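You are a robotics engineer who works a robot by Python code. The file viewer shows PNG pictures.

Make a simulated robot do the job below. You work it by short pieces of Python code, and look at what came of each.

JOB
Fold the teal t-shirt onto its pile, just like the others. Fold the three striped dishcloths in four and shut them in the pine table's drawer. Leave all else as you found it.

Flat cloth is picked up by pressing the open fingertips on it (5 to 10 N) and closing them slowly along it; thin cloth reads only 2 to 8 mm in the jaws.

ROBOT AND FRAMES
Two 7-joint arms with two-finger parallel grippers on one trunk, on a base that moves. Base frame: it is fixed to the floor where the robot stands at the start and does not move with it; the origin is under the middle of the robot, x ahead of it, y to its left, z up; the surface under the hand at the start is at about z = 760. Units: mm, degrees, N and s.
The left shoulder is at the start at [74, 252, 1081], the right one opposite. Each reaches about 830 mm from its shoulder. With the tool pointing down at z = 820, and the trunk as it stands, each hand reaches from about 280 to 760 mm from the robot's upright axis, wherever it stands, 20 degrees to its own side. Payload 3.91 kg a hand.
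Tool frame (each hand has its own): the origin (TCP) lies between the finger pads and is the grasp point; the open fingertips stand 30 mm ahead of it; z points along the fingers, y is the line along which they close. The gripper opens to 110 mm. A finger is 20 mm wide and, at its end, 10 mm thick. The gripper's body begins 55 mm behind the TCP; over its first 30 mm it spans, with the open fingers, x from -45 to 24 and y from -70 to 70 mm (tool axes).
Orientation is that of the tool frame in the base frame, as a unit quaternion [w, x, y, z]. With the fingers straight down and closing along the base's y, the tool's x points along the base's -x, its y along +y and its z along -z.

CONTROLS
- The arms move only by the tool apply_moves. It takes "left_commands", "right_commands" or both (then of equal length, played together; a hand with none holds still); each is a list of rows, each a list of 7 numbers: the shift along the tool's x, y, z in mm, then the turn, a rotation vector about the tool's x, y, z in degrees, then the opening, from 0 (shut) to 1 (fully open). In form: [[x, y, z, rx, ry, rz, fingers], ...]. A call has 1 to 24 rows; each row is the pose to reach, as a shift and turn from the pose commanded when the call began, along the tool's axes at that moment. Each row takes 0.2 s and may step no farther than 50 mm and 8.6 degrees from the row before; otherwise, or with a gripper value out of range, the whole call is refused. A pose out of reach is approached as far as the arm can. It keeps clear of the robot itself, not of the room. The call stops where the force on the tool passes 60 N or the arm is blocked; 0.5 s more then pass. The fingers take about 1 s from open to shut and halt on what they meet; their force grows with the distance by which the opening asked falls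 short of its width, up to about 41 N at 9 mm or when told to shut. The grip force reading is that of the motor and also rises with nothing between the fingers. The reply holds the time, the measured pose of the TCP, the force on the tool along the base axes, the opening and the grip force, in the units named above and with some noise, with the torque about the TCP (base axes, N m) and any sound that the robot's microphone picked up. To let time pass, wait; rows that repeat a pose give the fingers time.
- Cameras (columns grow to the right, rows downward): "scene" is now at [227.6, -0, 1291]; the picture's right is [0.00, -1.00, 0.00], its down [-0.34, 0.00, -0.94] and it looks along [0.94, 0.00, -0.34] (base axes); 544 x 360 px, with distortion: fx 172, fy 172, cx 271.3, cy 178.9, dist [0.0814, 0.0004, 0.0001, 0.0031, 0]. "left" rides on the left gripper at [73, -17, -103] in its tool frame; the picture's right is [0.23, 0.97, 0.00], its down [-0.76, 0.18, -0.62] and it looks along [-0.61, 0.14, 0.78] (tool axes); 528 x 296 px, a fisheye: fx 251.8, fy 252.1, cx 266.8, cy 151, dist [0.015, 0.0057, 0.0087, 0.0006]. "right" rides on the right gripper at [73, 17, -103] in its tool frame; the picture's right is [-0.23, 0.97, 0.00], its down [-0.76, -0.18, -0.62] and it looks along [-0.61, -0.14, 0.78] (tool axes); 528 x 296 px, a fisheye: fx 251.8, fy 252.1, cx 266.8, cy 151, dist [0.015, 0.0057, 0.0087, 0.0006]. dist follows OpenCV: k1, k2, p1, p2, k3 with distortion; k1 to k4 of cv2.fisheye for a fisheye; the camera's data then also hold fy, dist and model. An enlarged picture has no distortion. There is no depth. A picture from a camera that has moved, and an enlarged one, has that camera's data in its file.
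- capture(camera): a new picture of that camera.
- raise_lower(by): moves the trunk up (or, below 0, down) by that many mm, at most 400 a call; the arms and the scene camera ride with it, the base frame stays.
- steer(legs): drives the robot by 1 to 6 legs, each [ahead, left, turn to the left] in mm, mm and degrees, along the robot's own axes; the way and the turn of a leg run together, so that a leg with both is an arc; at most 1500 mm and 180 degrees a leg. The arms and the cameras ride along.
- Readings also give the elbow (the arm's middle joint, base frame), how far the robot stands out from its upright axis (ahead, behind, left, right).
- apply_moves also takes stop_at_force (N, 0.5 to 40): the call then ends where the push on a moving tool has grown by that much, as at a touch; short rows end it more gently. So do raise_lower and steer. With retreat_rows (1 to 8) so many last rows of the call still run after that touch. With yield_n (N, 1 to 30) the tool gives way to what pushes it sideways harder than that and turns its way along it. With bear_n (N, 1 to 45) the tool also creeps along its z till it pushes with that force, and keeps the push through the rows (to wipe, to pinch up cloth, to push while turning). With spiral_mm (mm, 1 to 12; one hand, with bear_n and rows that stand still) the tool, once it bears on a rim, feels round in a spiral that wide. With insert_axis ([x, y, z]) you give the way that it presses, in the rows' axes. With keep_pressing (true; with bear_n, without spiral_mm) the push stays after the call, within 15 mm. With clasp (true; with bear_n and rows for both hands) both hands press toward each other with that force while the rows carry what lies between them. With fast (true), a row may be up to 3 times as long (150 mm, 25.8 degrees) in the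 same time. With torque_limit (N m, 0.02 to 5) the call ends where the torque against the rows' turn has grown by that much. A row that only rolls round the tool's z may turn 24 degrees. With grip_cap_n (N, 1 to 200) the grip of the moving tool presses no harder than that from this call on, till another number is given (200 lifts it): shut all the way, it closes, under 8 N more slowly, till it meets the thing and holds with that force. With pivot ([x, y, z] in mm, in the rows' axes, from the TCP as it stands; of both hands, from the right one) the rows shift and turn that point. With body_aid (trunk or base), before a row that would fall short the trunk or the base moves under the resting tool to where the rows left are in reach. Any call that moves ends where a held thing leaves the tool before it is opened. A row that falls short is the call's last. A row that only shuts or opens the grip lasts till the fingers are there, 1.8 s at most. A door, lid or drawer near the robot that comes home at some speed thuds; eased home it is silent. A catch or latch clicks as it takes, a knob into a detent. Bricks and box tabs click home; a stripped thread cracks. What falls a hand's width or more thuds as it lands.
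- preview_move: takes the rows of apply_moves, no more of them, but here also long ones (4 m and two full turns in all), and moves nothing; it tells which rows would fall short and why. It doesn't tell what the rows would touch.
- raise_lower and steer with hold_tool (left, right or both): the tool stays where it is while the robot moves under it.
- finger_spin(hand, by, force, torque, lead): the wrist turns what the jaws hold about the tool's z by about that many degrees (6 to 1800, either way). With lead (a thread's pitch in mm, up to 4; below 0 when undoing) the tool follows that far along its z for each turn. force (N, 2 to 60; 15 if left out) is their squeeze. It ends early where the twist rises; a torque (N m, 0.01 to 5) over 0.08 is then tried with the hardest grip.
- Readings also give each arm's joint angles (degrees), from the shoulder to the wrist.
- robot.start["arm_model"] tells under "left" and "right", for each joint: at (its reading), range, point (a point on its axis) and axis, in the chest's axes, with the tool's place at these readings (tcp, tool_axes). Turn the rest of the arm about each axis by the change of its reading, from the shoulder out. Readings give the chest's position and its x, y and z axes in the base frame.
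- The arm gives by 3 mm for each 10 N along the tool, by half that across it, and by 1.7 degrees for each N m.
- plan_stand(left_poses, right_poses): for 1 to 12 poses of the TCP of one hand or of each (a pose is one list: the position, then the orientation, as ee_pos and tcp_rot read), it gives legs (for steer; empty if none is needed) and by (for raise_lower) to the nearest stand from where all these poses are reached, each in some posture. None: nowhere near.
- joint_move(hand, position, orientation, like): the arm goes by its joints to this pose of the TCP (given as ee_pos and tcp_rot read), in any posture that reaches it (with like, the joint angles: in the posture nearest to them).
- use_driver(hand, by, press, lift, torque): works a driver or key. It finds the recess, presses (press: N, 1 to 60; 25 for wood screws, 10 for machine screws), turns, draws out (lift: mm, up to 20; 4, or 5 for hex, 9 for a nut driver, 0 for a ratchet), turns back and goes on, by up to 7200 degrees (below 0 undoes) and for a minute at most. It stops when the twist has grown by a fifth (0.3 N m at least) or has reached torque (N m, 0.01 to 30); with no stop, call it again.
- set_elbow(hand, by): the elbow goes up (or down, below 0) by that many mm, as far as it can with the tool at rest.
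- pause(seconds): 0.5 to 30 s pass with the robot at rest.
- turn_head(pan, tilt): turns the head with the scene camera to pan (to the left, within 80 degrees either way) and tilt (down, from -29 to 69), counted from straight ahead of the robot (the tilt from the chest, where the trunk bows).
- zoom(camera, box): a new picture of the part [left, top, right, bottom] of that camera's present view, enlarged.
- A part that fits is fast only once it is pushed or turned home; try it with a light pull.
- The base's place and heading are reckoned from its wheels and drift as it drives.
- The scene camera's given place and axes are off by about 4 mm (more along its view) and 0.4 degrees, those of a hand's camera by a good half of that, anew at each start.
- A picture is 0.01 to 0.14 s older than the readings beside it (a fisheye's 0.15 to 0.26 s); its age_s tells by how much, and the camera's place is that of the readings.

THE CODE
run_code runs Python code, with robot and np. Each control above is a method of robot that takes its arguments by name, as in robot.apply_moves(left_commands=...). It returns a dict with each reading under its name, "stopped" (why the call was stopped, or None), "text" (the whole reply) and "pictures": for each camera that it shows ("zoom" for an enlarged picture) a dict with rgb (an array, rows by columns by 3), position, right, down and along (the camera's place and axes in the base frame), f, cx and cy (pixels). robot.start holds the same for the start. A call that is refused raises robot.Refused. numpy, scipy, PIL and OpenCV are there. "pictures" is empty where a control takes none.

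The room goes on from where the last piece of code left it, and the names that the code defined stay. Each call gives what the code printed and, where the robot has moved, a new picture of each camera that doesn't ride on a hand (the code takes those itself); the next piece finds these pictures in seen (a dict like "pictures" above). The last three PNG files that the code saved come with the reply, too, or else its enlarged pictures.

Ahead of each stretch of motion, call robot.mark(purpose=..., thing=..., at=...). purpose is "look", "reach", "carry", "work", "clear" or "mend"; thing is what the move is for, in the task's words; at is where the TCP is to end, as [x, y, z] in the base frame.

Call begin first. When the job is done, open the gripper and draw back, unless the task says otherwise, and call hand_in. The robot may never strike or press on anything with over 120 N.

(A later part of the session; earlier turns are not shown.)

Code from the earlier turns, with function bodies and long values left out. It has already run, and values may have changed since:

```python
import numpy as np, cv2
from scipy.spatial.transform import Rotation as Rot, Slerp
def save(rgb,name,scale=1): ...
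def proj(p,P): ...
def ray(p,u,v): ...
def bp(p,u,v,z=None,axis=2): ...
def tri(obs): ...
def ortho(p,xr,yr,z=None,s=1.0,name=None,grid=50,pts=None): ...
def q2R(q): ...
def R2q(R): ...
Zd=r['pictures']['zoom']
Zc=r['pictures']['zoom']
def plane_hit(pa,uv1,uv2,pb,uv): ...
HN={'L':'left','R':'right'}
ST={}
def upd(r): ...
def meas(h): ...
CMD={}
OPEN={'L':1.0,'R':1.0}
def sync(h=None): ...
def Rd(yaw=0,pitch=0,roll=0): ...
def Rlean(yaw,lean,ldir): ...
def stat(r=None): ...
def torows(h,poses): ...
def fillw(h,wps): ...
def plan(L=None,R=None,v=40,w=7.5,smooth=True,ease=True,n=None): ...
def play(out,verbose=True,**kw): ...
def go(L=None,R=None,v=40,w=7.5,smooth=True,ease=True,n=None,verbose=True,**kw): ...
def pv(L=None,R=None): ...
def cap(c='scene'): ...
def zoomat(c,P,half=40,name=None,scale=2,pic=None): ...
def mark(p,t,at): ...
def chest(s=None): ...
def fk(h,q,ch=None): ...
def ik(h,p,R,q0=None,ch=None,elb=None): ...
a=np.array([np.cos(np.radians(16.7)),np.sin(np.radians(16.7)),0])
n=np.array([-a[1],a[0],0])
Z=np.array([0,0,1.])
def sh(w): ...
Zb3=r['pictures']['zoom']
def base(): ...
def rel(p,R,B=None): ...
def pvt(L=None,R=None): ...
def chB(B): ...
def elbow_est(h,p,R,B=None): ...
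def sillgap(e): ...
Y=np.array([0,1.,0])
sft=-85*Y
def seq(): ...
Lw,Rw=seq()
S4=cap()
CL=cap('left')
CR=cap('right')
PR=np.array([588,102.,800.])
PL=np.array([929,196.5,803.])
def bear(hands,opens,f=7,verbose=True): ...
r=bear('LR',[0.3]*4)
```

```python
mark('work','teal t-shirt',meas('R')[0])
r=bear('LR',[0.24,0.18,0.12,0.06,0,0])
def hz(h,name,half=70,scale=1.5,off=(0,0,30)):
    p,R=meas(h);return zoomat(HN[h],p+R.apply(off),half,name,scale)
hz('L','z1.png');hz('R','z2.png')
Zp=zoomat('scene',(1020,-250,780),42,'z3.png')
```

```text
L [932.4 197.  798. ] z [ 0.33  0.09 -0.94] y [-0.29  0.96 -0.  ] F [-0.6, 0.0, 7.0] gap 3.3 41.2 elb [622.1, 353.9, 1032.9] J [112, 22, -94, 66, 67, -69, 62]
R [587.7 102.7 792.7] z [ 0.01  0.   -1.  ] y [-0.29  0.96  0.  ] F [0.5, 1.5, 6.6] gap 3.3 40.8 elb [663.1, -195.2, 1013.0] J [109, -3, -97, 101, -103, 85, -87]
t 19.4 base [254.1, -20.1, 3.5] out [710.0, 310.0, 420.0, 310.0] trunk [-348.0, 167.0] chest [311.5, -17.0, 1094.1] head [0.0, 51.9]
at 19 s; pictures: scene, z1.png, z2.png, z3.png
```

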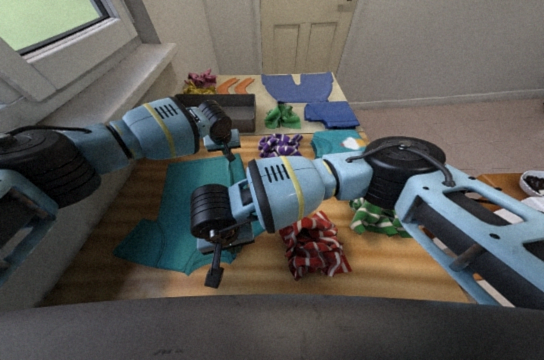

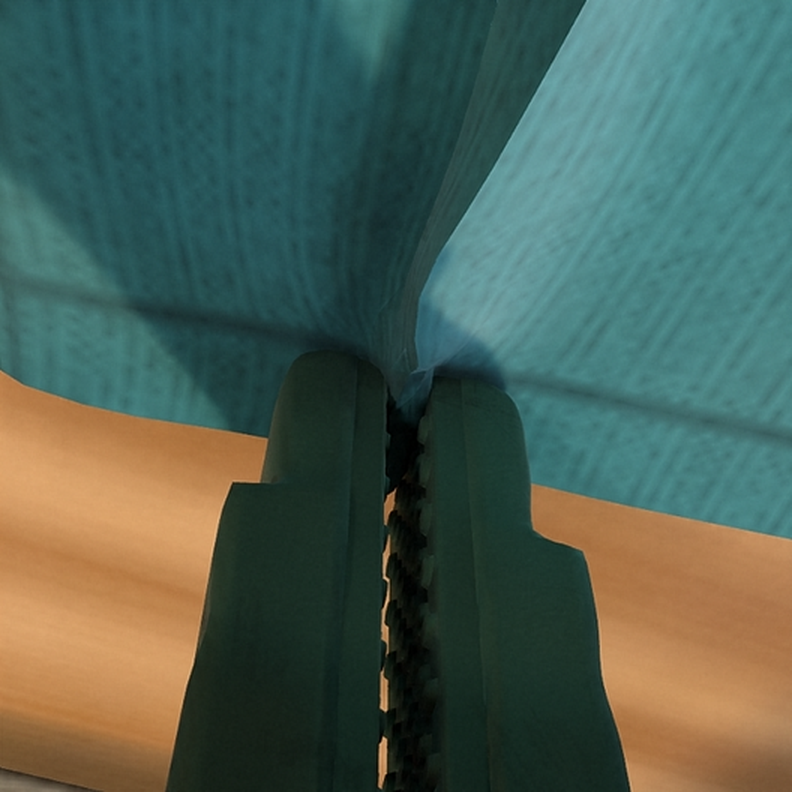

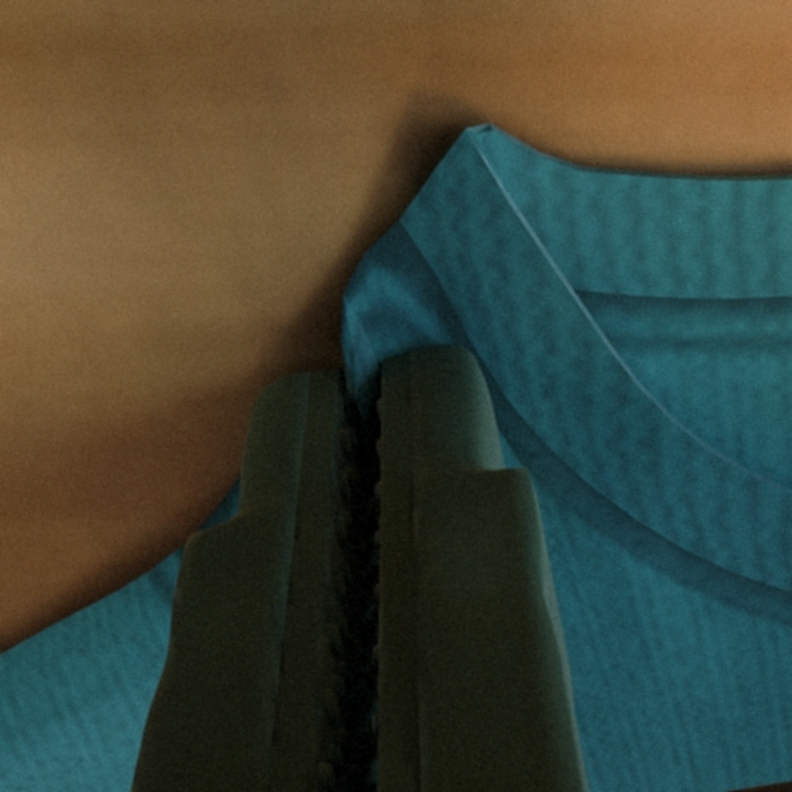

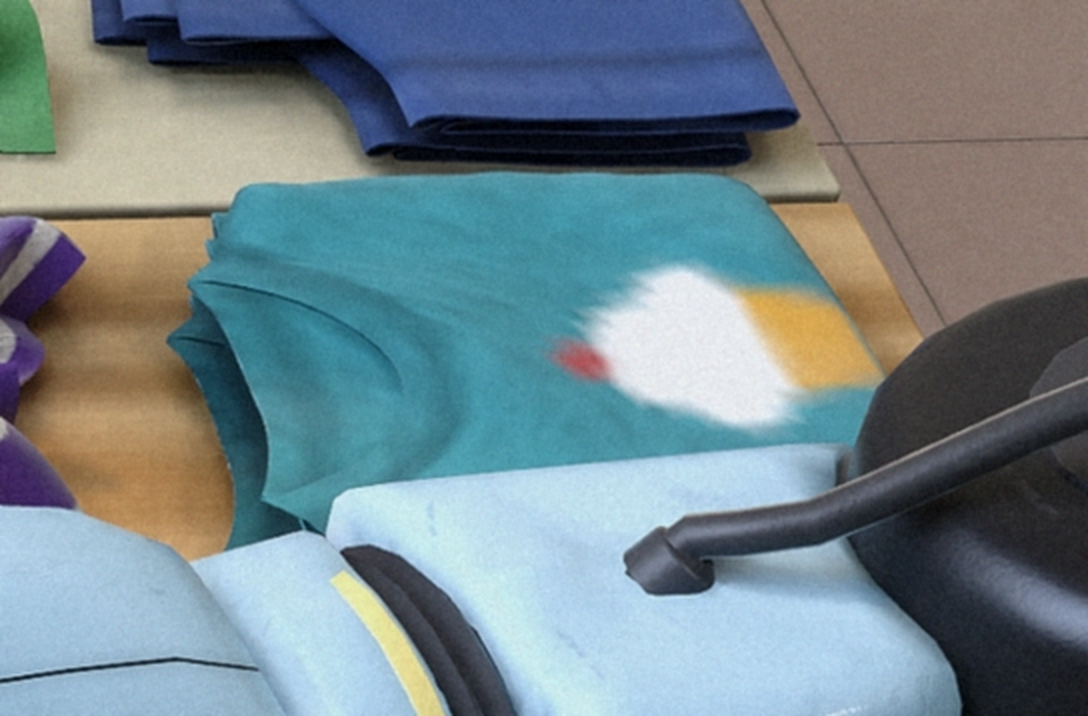

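```python
TIP=np.array([0,0,27.])
def tip(h): p,R=CMD[h];return p+R.apply(TIP)
def T(p,R,o=None): return (np.asarray(p,float)-R.apply(TIP),R,o)
tL,tR=tip('L'),tip('R');print(tL,tR,np.linalg.norm(tL-tR))
ap=np.array([-35,100,178.])
mark('work','teal t-shirt',tR+ap+27*Z)
Lw=[T(tL+[-3,10,45],Rd(16.7,20,3)),T(tL+ap,Rd(16.7,18,8))];Rw=[T(tR+[-3,10,45],Rd(16.7,0,5)),T(tR+ap,Rd(16.7,0,18))]
t=pvt(L=Lw,R=Rw);print(t)
if 'every' in t:
    r=go(L=Lw,R=Rw,v=28)
    zoomat('scene',(740,200,850),130,'z1.png');save(cap('left')['rgb'],'l.png',2);save(cap('right')['rgb'],'r.png',2)
```

```text
[941.32522382 199.54667596 772.64541814] [587.85241829 102.77710064 765.7005403 ] 366.54550370615897
every row is in reach
L [899.8 292.9 972.7] z [ 0.25  0.22 -0.94] y [-0.33  0.94  0.13] F [-1.0, 0.3, -0.1] gap 3.3 41.4 elb [592.8, 415.1, 1124.0] J [129, 34, -91, 75, 76, -90, 55]
R [556.5 195.3 966. ] z [-0.09  0.29 -0.95] y [-0.27  0.91  0.3 ] F [0.2, -0.3, -1.2] gap 3.3 40.3 elb [657.0, -149.0, 1076.1] J [118, -12, -77, 96, -92, 85, -84]
t 21.7 base [254.1, -20.1, 3.5] out [690.0, 310.0, 480.0, 320.0] trunk [-348.0, 167.0] chest [312.1, -16.8, 1092.7] head [0.0, 51.9]
at 23 s; pictures: scene, z1.png, l.png, r.png
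```

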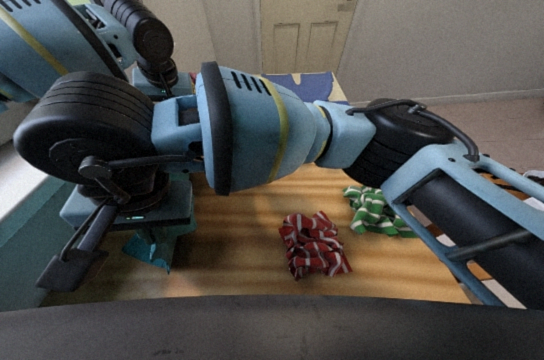

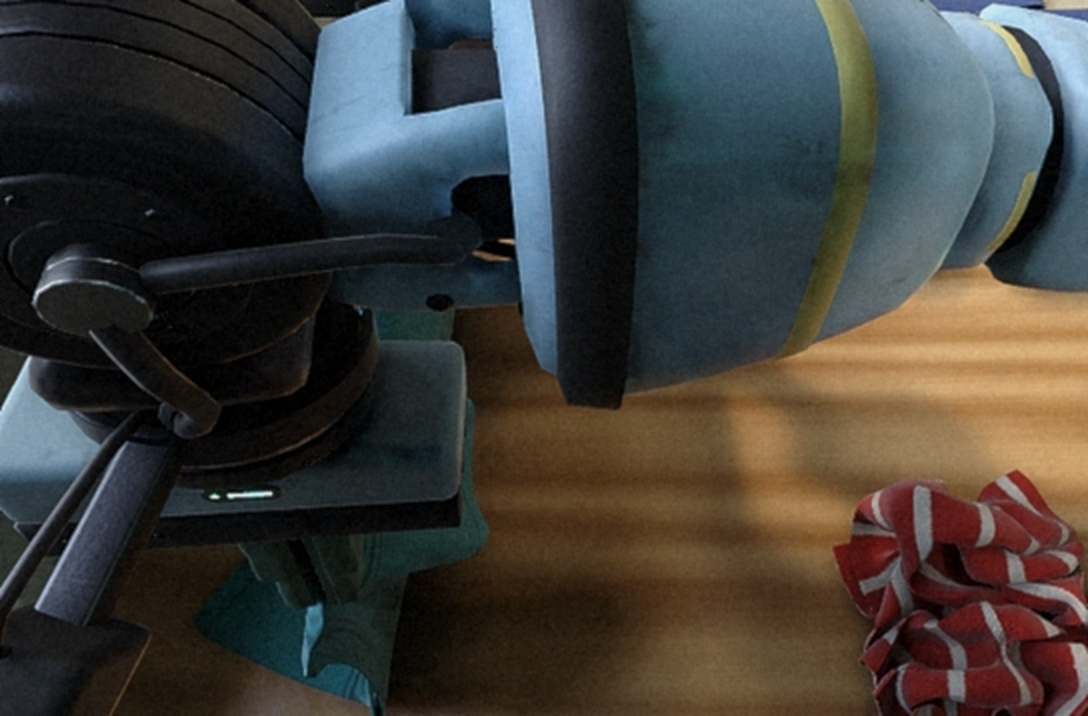

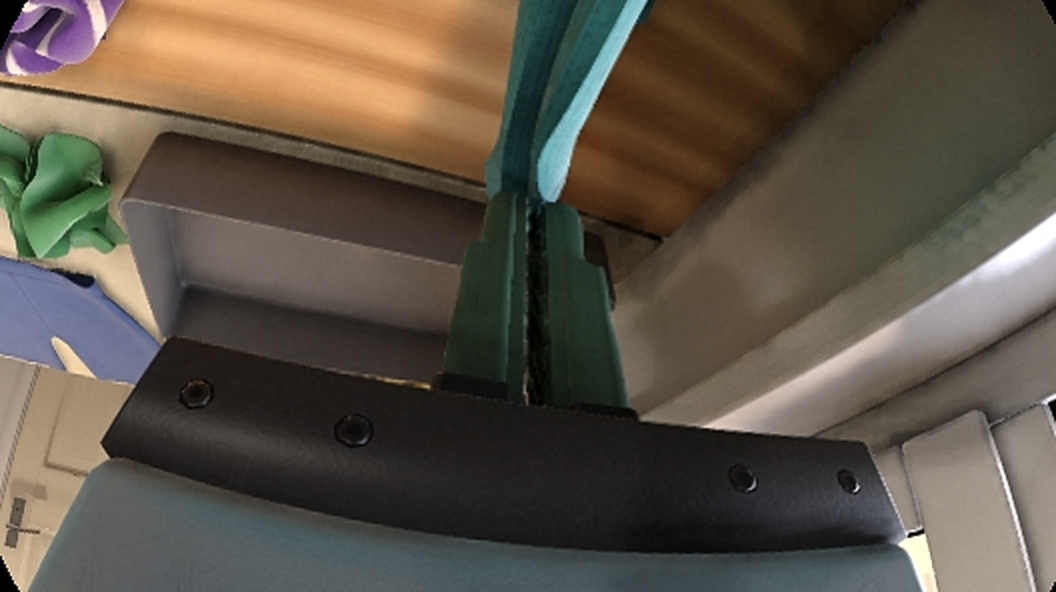

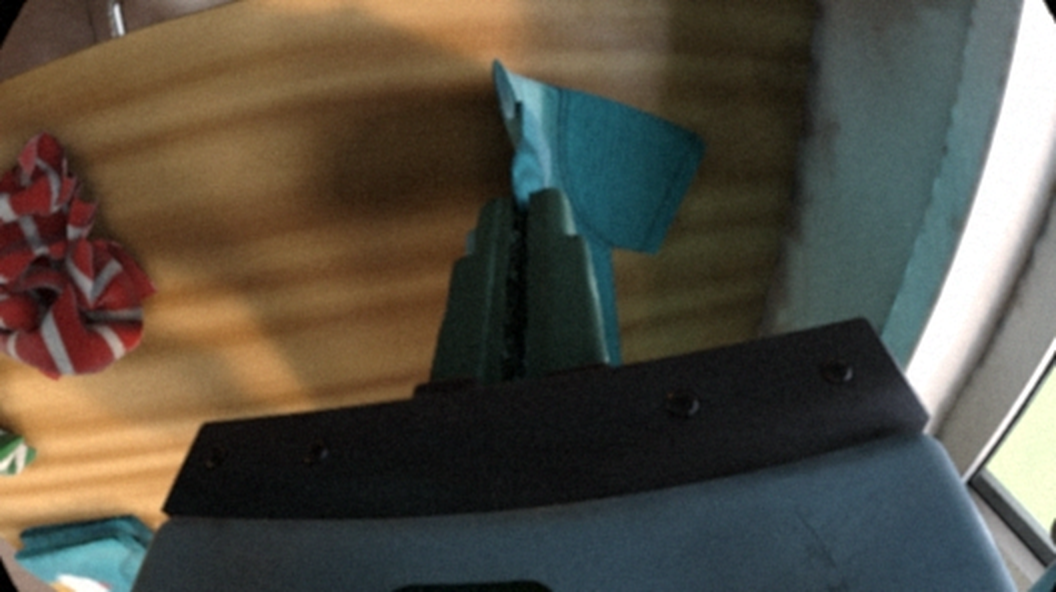

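```python
def wide(h,name,scale=1.6,box=[0,0,528,296]):
    z=robot.zoom(camera=HN[h],box=box)['pictures']['zoom'];save(z['rgb'],name,scale);return z
W1=wide('L','z1.png');W2=wide('R','z2.png',box=[150,0,400,200])
zoomat('scene',(600,190,860),50,'z3.png',1.6)
```

```text
at 23 s; pictures: z1.png, z2.png, z3.png
```

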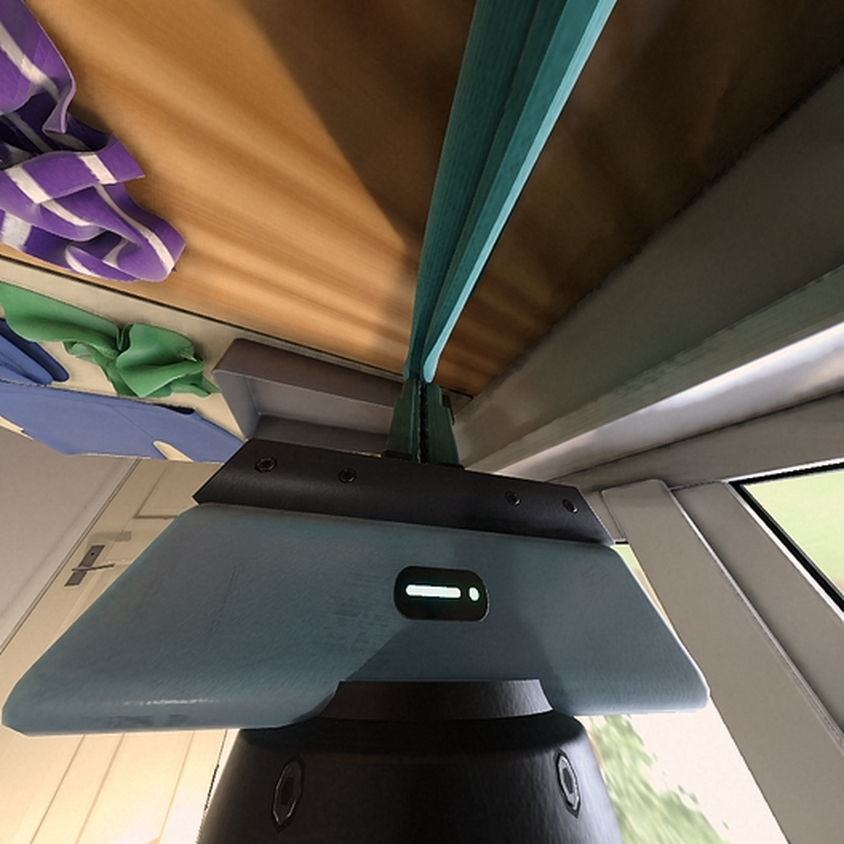

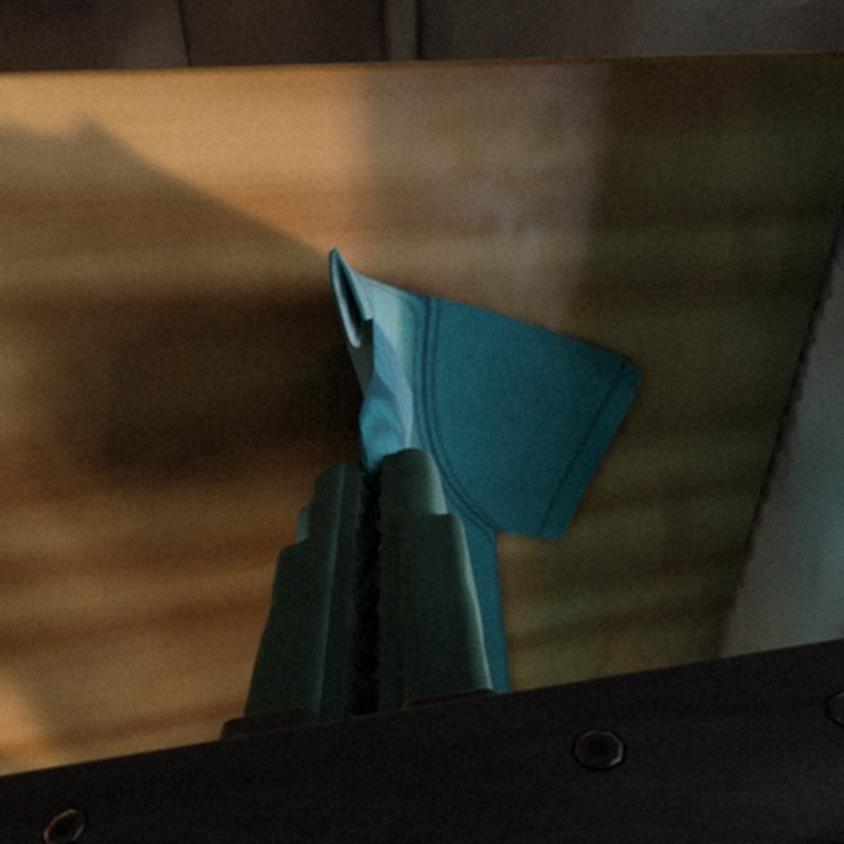

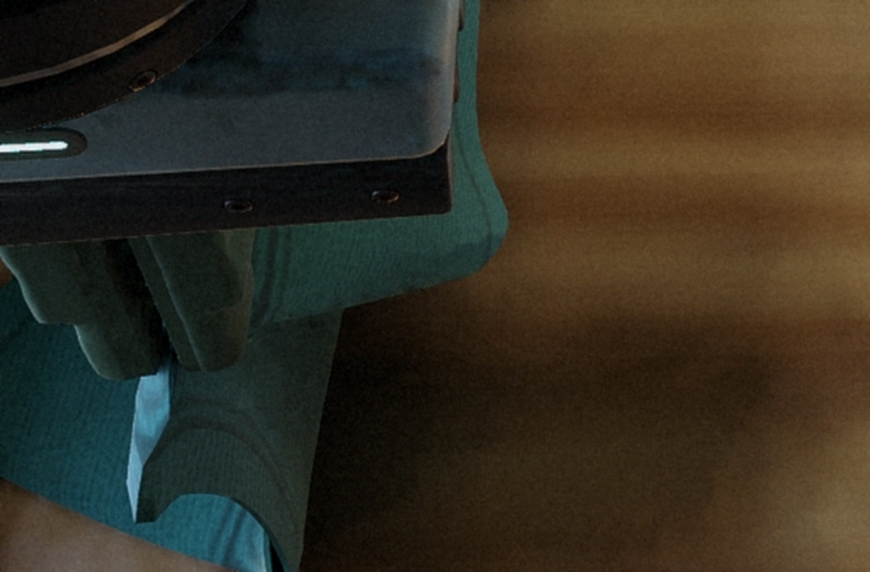

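```python
z3=zoomat('scene',(600,190,860),50)
for uv in ((505,225),(485,160),(340,312),(300,565),(140,520),(255,325)):
    o,d=ray(z3,uv[0]/1.6,uv[1]/1.6);p0=tip('R');P=o+d*((p0-o)@n)/(d@n)
    Q=bp(z3,uv[0]/1.6,uv[1]/1.6,763)
    print(uv,'in plane',P.round(),'along',round((P-p0)@a),'| on table',Q.round(),'off',round((Q-p0)@n),'along',round((Q-p0)@a))
print(tip('R'),tip('L'))
ortho(W2,(450,800),(100,500),z=763,s=2,name='o.png')
```

```text
(505, 225) in plane [671. 238. 726.] along 124 | on table [657. 221. 763.] off -12 along 105
(485, 160) in plane [686. 243. 749.] along 138 | on table [679. 235. 763.] off -5 along 130
(340, 312) in plane [596. 216. 849.] along 45 | on table [624. 264. 763.] off 38 along 86
(300, 565) in plane [534. 197. 857.] along -20 | on table [551. 247. 763.] off 43 along 11
(140, 520) in plane [527. 195. 926.] along -27 | on table [560. 299. 763.] off 90 along 34
(255, 325) in plane [577. 210. 892.] along 26 | on table [619. 290. 763.] off 64 along 88
[552.85241829 202.77710064 943.7005403 ] [906.32522382 299.54667596 950.64541814]
at 23 s; pictures: o.png
```

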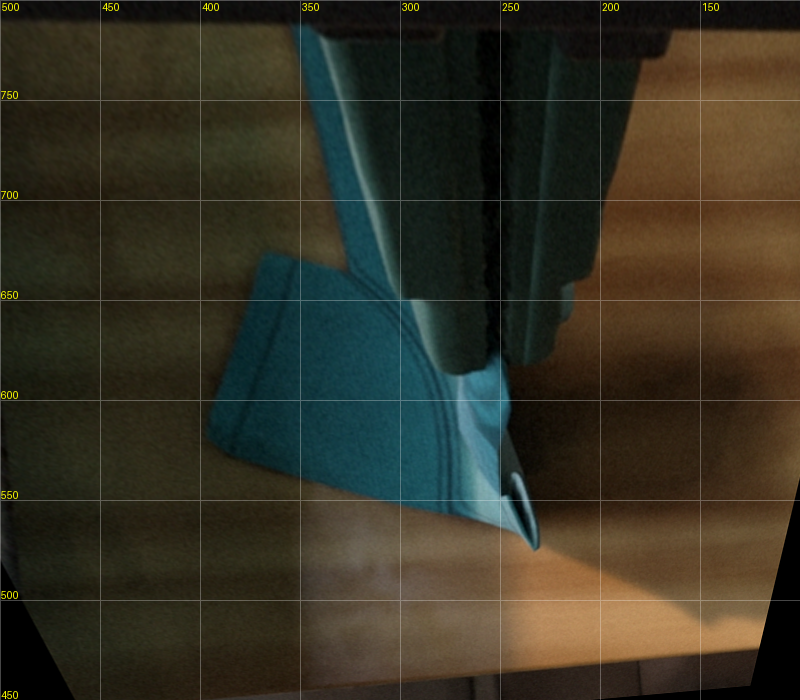

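```python
def xy(X): return np.array([-35+25*X/200,100-X,0])
Xs=[0,10,60,110,150,198];hR=[152,135,122,75,38,9];hL=[148,120,80,45,24,9];pull=[0,0,3,2,0,0]
rr=[20,22,24,22,20,17];pl=[18,18,19,21,24,26]
Rw=[T(tR+xy(X)+h*Z,Rd(16.7,0,q)) for X,h,q in zip(Xs,hR,rr)]
Lw=[T(tL+xy(X)+h*Z-u*a,Rd(16.7,p,q)) for X,h,u,p,q in zip(Xs,hL,pull,pl,[9,10,12,14,15,15])]
t=pvt(L=Lw,R=Rw);print(t)
if 'every' in t:
    mark('work','teal t-shirt',Rw[-1][0])
    r=go(L=Lw,R=Rw,v=20)
    W1=wide('L','z1.png');W2=wide('R','z2.png')
    zoomat('scene',(740,150,760),120,'z3.png')
```

```text
every row is in reach
L [921.8  91.9 801. ] z [ 0.33  0.37 -0.87] y [-0.39  0.89  0.23] F [-0.8, 0.4, 1.4] gap 3.3 40.9 elb [644.0, 232.0, 1032.8] J [113, 1, -99, 54, 59, -83, 75]
R [580.7  -3.6 797.8] z [-0.09  0.28 -0.96] y [-0.27  0.92  0.29] F [0.4, 0.2, -0.3] gap 3.3 41.2 elb [648.0, -361.0, 979.1] J [101, 24, -92, 125, -109, 75, -92]
t 26.7 base [254.1, -20.1, 3.5] out [690.0, 310.0, 310.0, 420.0] trunk [-348.0, 167.0] chest [312.1, -16.8, 1093.7] head [0.0, 51.9]
at 27 s; pictures: scene, z1.png, z2.png, z3.png
```

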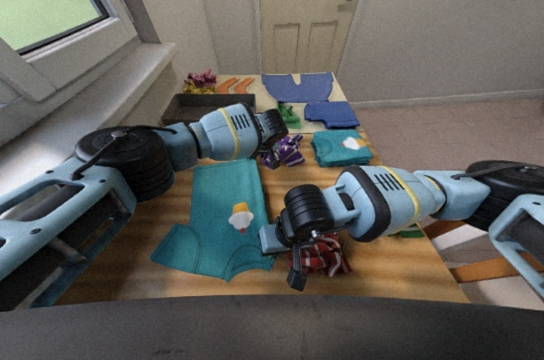

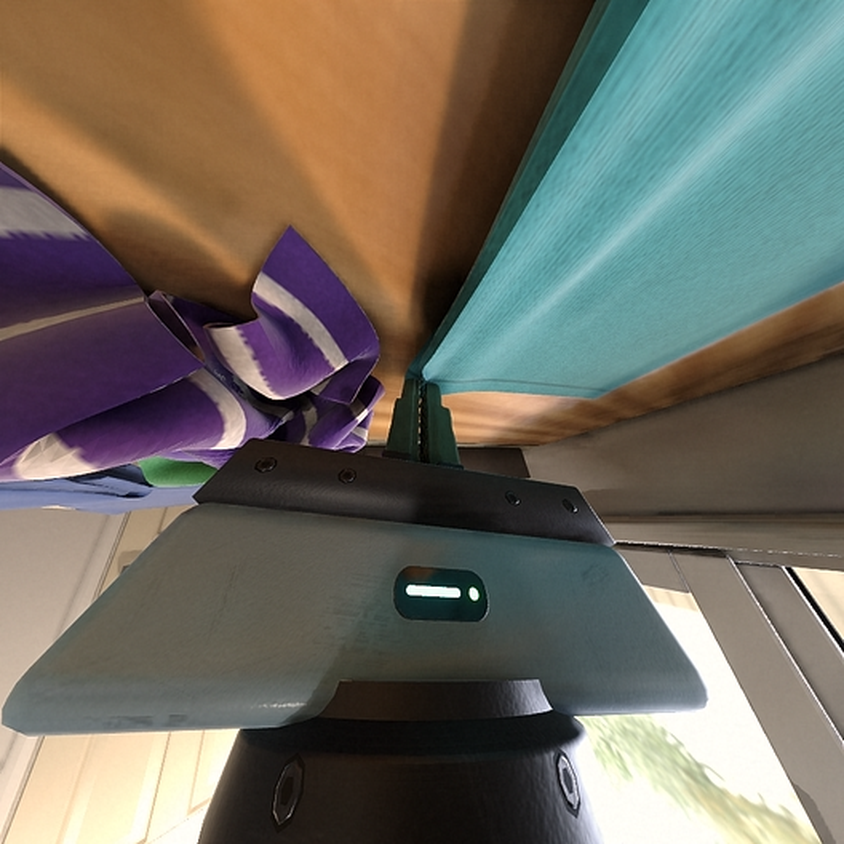

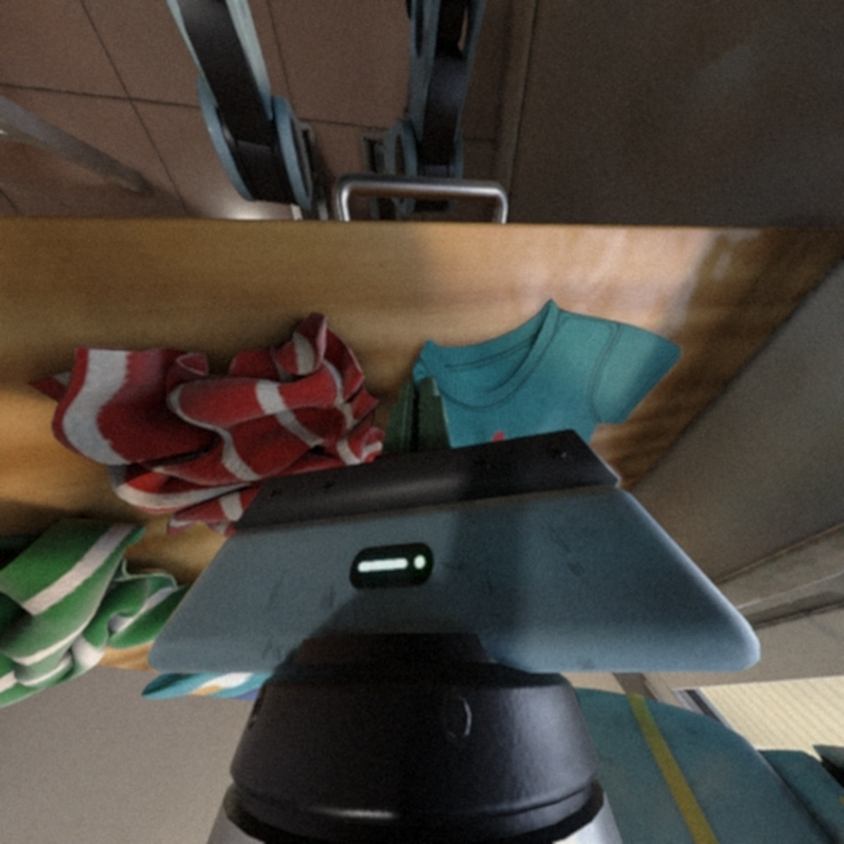

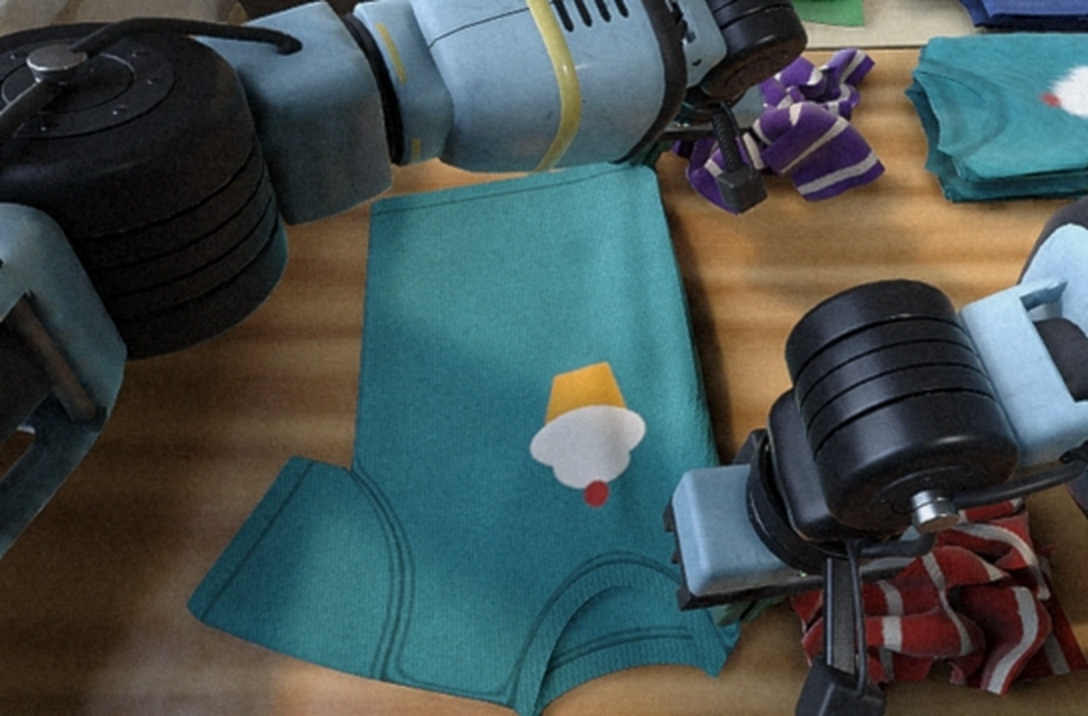

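```python
Zp2=zoomat('scene',(1020,-250,780),42,'z1.png')
Zs2=zoomat('scene',(740,150,760),120)
ortho(Zs2,(450,1050),(-100,450),z=763,s=1.6,name='o.png')
Zch=zoomat('scene',(560,-430,920),90,'z2.png')
```

```text
at 27 s; pictures: z1.png, o.png, z2.png
```

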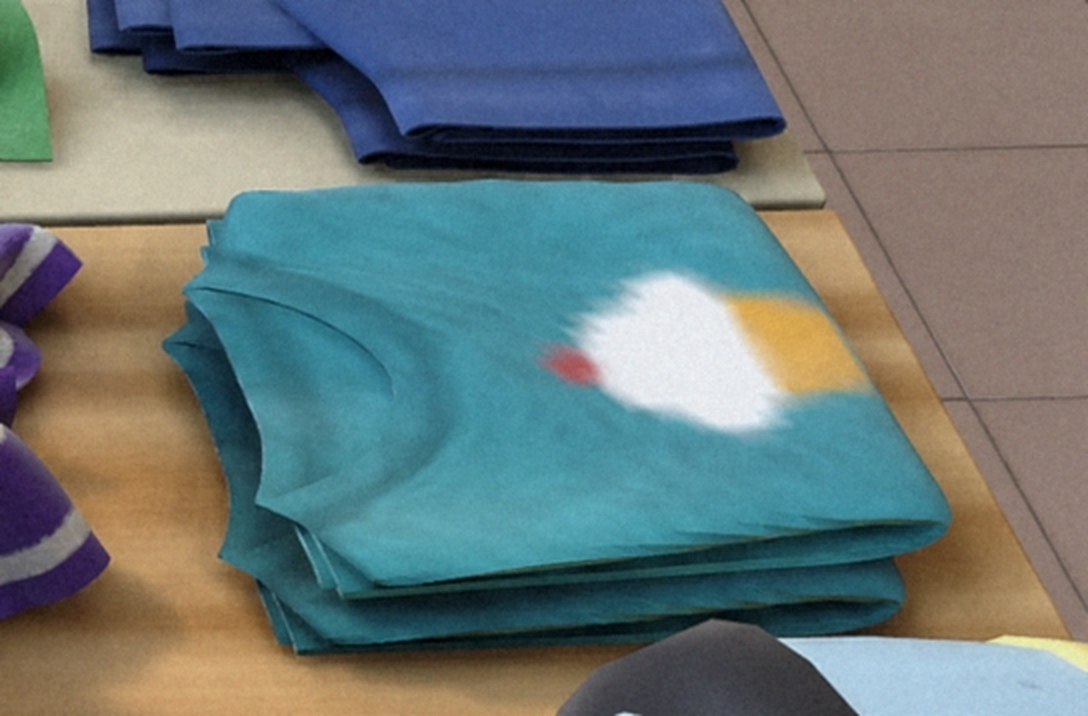

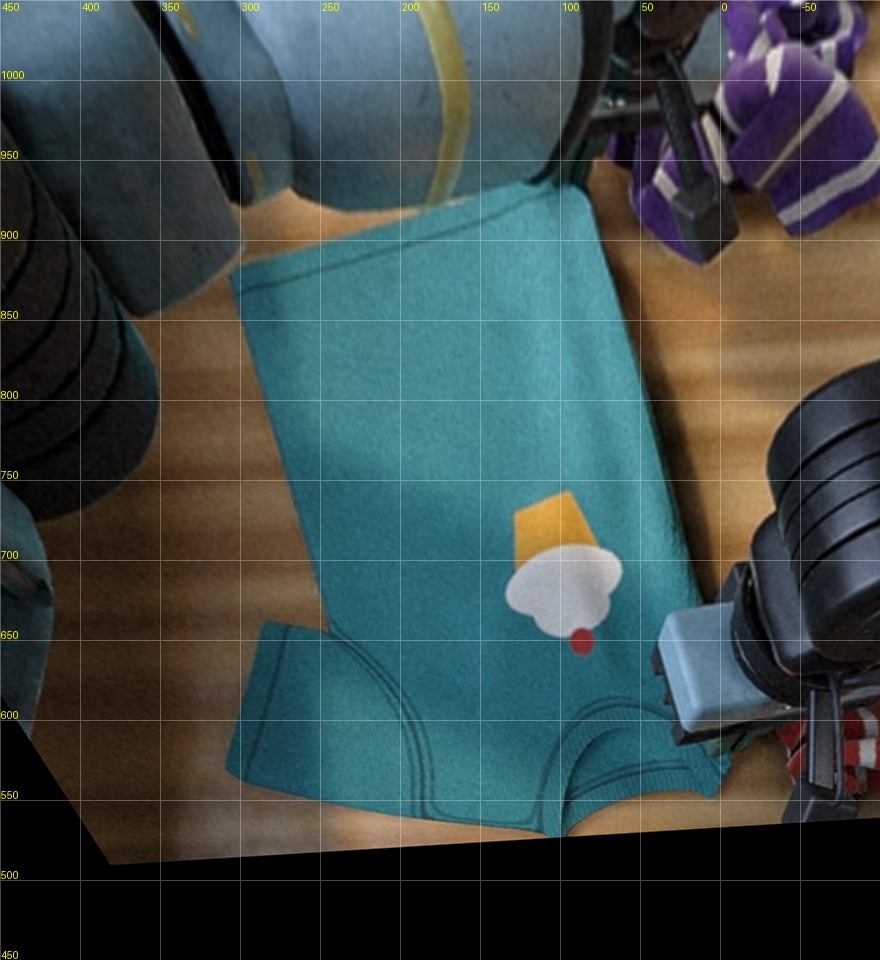

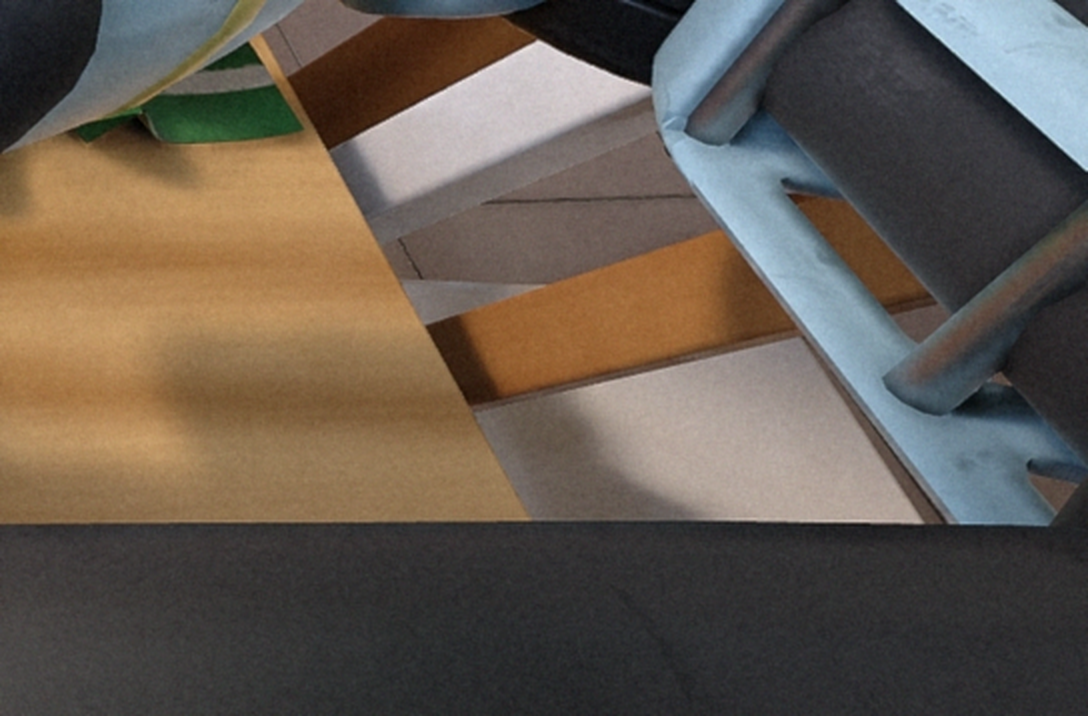

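```python
print('post top',plane_hit(Zch,(330/2,150/2),(537/2,42/2),Zc,(222/2,668/2)).round(),plane_hit(Zch,(365/2,222/2),(650/2,85/2),Zc,(215/2,658/2)).round())
print('post top2',plane_hit(Zd,(897/2,383/2),(952/2,245/2),Zc,(222/2,668/2)).round())
print('post mid',plane_hit(Zch,(330/2,150/2),(537/2,42/2),Zd,(952/2,245/2)).round(),plane_hit(Zch,(330/2,150/2),(537/2,42/2),Zd,(897/2,383/2)).round())
for z in (785,795):
    print(z,{k:bp(Zp2,u/2,v/2,z).round()[:2].tolist() for k,(u,v) in dict(neckfar=(183,290),necknear=(256,500),shfar=(238,193),shnear=(375,585),foldfar=(735,185),foldnear=(948,518),cherry=(570,365)).items()})
print('base near',bp(Zp2,298/2,654/2,762).round(),bp(Zp2,900/2,610/2,768).round(),'table corner',bp(Zp2,833/2,210/2).round())
print('cherry tri',tri([(Zp2,570/2,365/2),(Zb3,5/2,405/2)]), tri([(Zp2,256/2,500/2),(Zb3,108/2,375/2)]))
```

```text
post top [ 1064. -1239.   714.] [ 824. -839.  820.]
post top2 [ 623. -417.  953.]
post mid [ 708. -508.  818.] [ 711. -513.  656.]
785 {'neckfar': [1042.0, -136.0], 'necknear': [947.0, -150.0], 'shfar': [1093.0, -158.0], 'shnear': [914.0, -180.0], 'foldfar': [1108.0, -325.0], 'foldnear': [952.0, -351.0], 'cherry': [1013.0, -253.0]}
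795 {'neckfar': [1029.0, -133.0], 'necknear': [936.0, -147.0], 'shfar': [1080.0, -155.0], 'shnear': [904.0, -176.0], 'foldfar': [1094.0, -318.0], 'foldnear': [941.0, -343.0], 'cherry': [1001.0, -248.0]}
base near [ 907. -163.  762.] [ 930. -338.  768.] table corner [1131. -373.  760.]
cherry tri (array([ 971.90697403, -233.6231363 ,  821.81102035]), [2.0, 2.0]) (array([ 910.31643122, -142.23757484,  805.47209407]), [10.4, 10.4])
at 27 s; pictures: none, as the robot has not moved
```

```python
hd=15.5;a=np.array([np.cos(np.radians(hd)),np.sin(np.radians(hd)),0]);n=np.array([-a[1],a[0],0])
pl,Rl=CMD['L'];pr,Rr=CMD['R']
Lw=[(pl+[-3,-6,28],Rl,0.3),((895,160,850),Rd(hd,14,6),0.3),((879,235,830),Rd(hd,6),0.3)]
Rw=[(pr+[0,-6,28],Rr,0.3),((560,70,845),Rd(hd,-3,8),0.3),((540,142,828),Rd(hd,-5,2),0.3)]
t=pvt(L=Lw,R=Rw);print(t,[sillgap(elbow_est('L',p,R)[0]) for p,R,o in Lw])
if 'every' in t:
    mark('clear','teal t-shirt',pr+[0,-6,28])
    r=play({'L':[(pl+2*Z,Rl,0.15),(pl+4*Z,Rl,0.3),(pl+6*Z,Rl,0.3)],'R':[(pr+2*Z,Rr,0.15),(pr+4*Z,Rr,0.3),(pr+6*Z,Rr,0.3)]},verbose=False)
    mark('reach','teal t-shirt',Rw[-1][0])
    r=go(L=Lw,R=Rw,v=35)
    CL=cap('left');CR=cap('right')
    ortho(CL,(750,1050),(50,350),z=766,s=2.5,name='o.png',pts=[(881,236)]);ortho(CR,(450,750),(-40,320),z=763,s=2.5,name='o2.png',pts=[(538,144.5)])
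    zoomat('scene',(740,150,760),120,'z3.png')
```

```text
every row is in reach [np.float64(225.4721240899663), np.float64(144.4236616623002), np.float64(98.41452521213728)]
off L 5.0 0.1
L [879.  234.9 830.5] z [ 0.1   0.03 -0.99] y [-0.27  0.96  0.  ] F [0.2, -0.4, 0.2] gap 33.3 0.0 elb [603.2, 398.1, 1046.1] J [113, 30, -88, 72, 79, -82, 55]
R [540.1 141.6 824.8] z [-0.1   0.01 -1.  ] y [-0.26  0.96  0.03] F [-0.1, -0.2, 0.3] gap 33.3 0.0 elb [650.8, -154.0, 1014.0] J [108, -11, -93, 97, -97, 88, -82]
t 29.6 base [254.1, -20.1, 3.5] out [680.0, 310.0, 460.0, 320.0] trunk [-348.0, 167.0] chest [311.9, -16.9, 1094.3] head [0.0, 51.9]
at 30 s; pictures: scene, o.png, o2.png, z3.png
```

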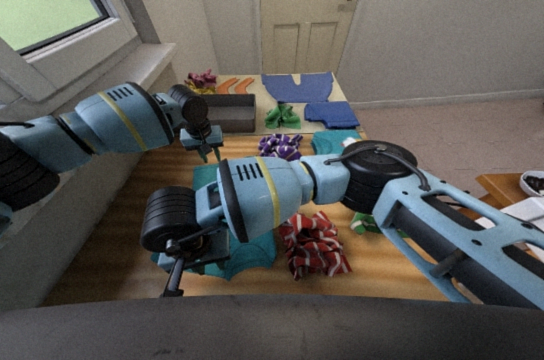

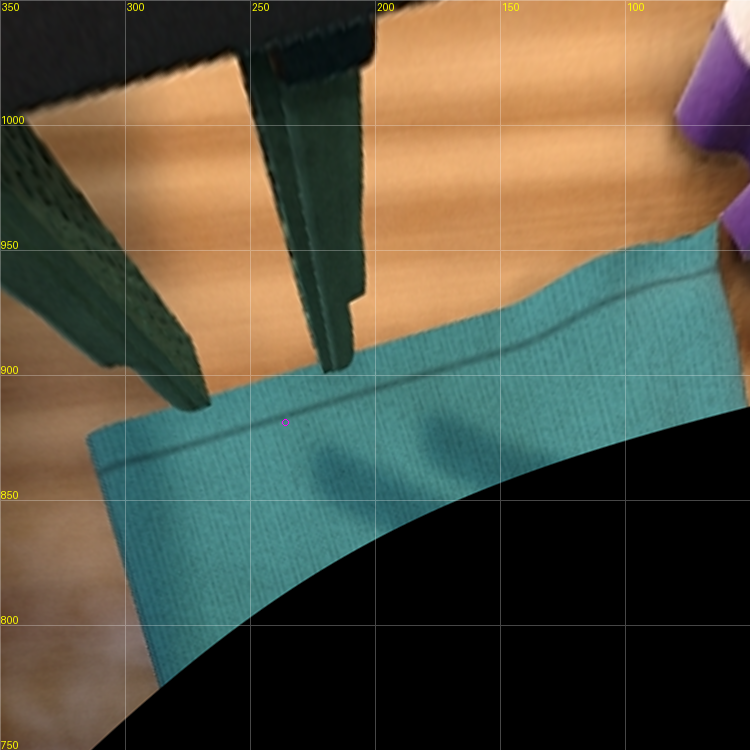

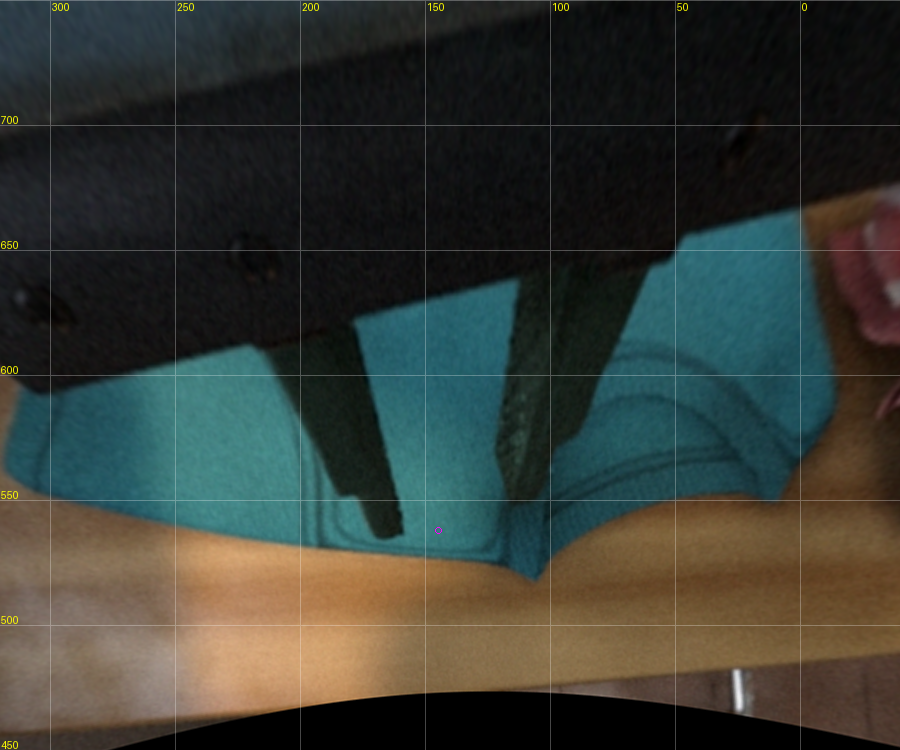

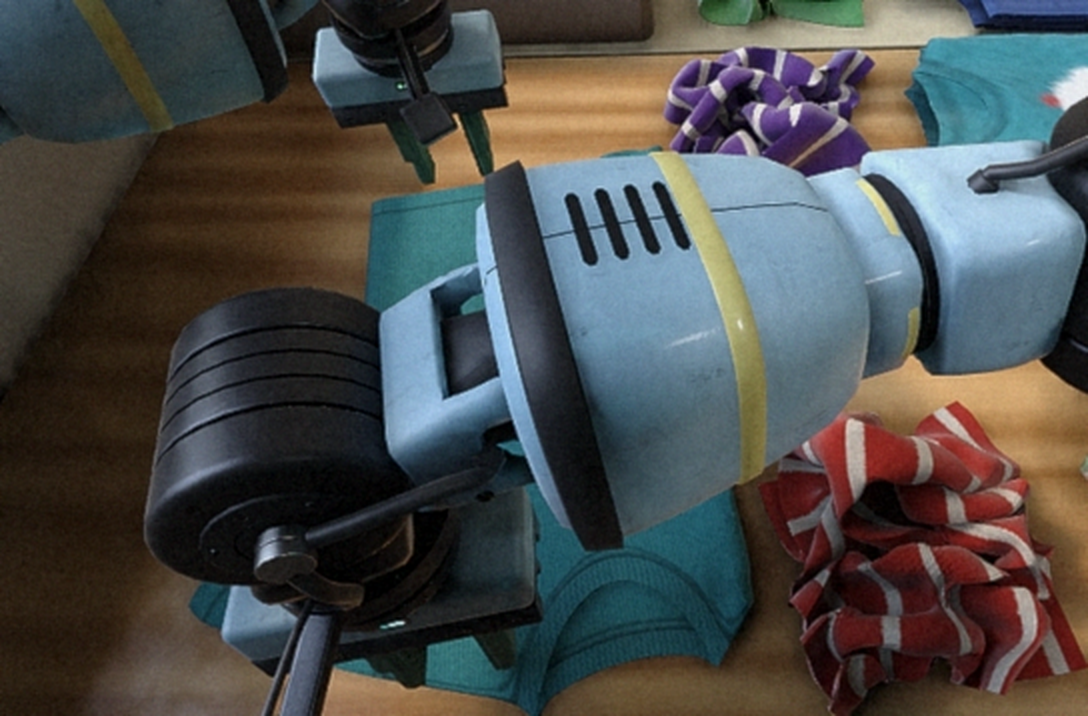

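```python
PR=np.array([546,146.,797.]);PL=np.array([872.5,235.5,801.])
mark('reach','teal t-shirt',PR)
r=go(L=[(PL,Rd(hd,4),0.3)],R=[(PR,Rd(hd,-4),0.3)],v=25,verbose=False)
mark('work','teal t-shirt',PR-[0,0,4])
r=bear('LR',[0.3]*4+[0.24,0.18,0.12,0.06,0,0])
hz('L','z1.png');hz('R','z2.png')
```

```text
L [872.7 235.6 797.4] z [ 0.07  0.02 -1.  ] y [-0.27  0.96  0.  ] F [-0.5, -0.5, 7.6] gap 3.6 41.2 elb [601.9, 394.9, 1028.0] J [110, 30, -88, 71, 79, -80, 53]
R [545.9 145.1 793.2] z [-0.07 -0.02 -1.  ] y [-0.27  0.96 -0.  ] F [0.9, -0.3, 6.8] gap 3.3 40.0 elb [646.1, -147.1, 1003.1] J [106, -12, -96, 94, -99, 87, -84]
t 33.3 base [254.1, -20.1, 3.5] out [670.0, 310.0, 460.0, 320.0] trunk [-348.0, 167.0] chest [311.3, -17.0, 1094.1] head [0.0, 51.9]
at 33 s; pictures: scene, z1.png, z2.png
```

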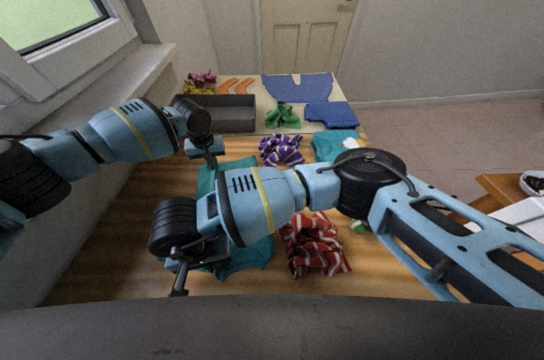

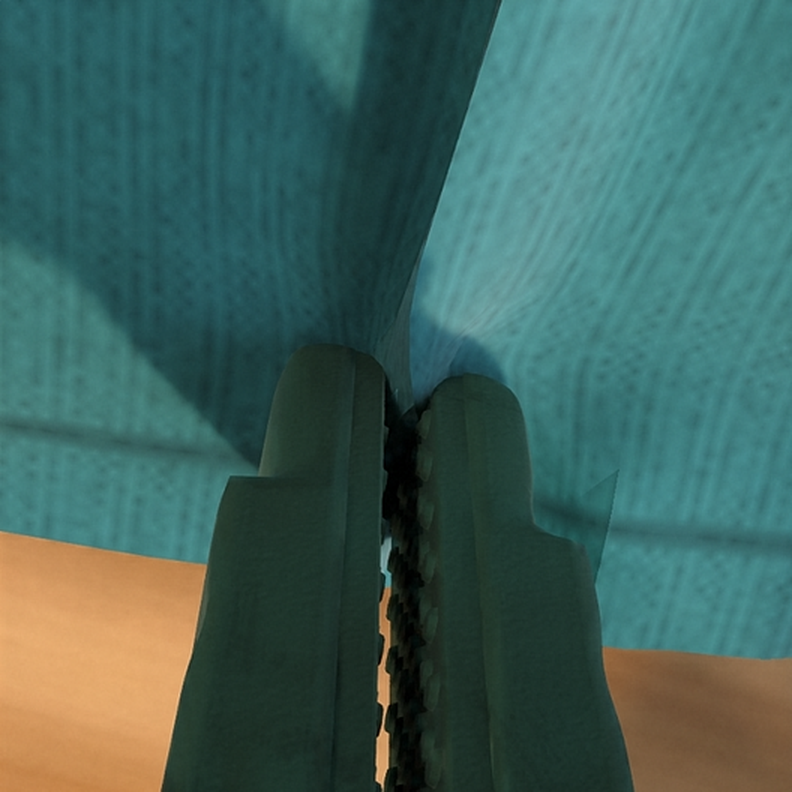

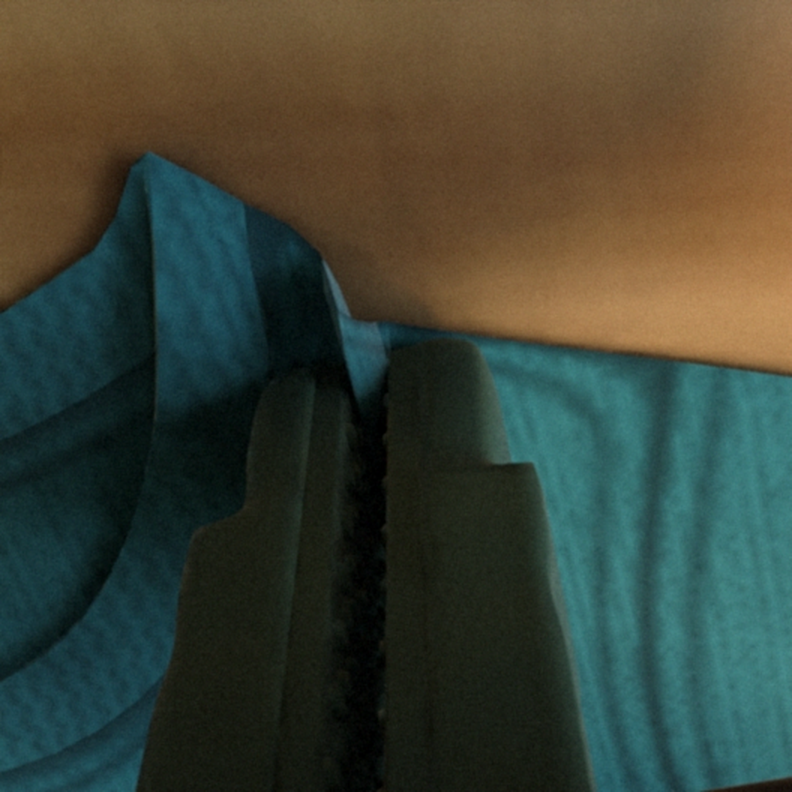

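```python
tL,tR=tip('L'),tip('R');print(tL,tR)
path=[(-14,42),(-58,105),(-120,143),(-172,156)]
Lw=[T(tL+X*n+h*Z,Rd(hd,p,q)) for (X,h),p,q in zip(path,(6,12,17,22),(0,-2,-4,-6))]
Rw=[T(tR+X*n+h*Z,Rd(hd,-4,q)) for (X,h),q in zip(path,(0,-3,-8,-14))]
t=pvt(L=Lw,R=Rw);print(t)
if 'every' in t:
    mark('work','teal t-shirt',Rw[-1][0])
    r=go(L=Lw,R=Rw,v=28)
    W1=wide('L','z1.png');W2=wide('R','z2.png')
    z3=zoomat('scene',(700,60,800),110,'z3.png')
```

```text
[874.48131723 236.11711132 770.46378822] [544.01122137 144.57007241 766.27135926]
every row is in reach
L [909.3  69.7 948. ] z [ 0.39  0.   -0.92] y [-0.23  0.97 -0.1 ] F [-0.8, 0.0, -0.1] gap 3.6 40.6 elb [639.9, 307.0, 1094.0] J [122, 13, -85, 73, 70, -82, 70]
R [590.8 -14.4 946.6] z [-0.01 -0.25 -0.97] y [-0.27  0.93 -0.24] F [0.7, 0.3, 0.1] gap 3.3 40.0 elb [671.8, -264.0, 1151.1] J [132, 8, -91, 115, -73, 98, -85]
t 36.1 base [254.1, -20.1, 3.5] out [680.0, 310.0, 370.0, 330.0] trunk [-348.0, 167.0] chest [312.3, -16.6, 1092.9] head [0.0, 51.9]
at 37 s; pictures: scene, z1.png, z2.png, z3.png
```

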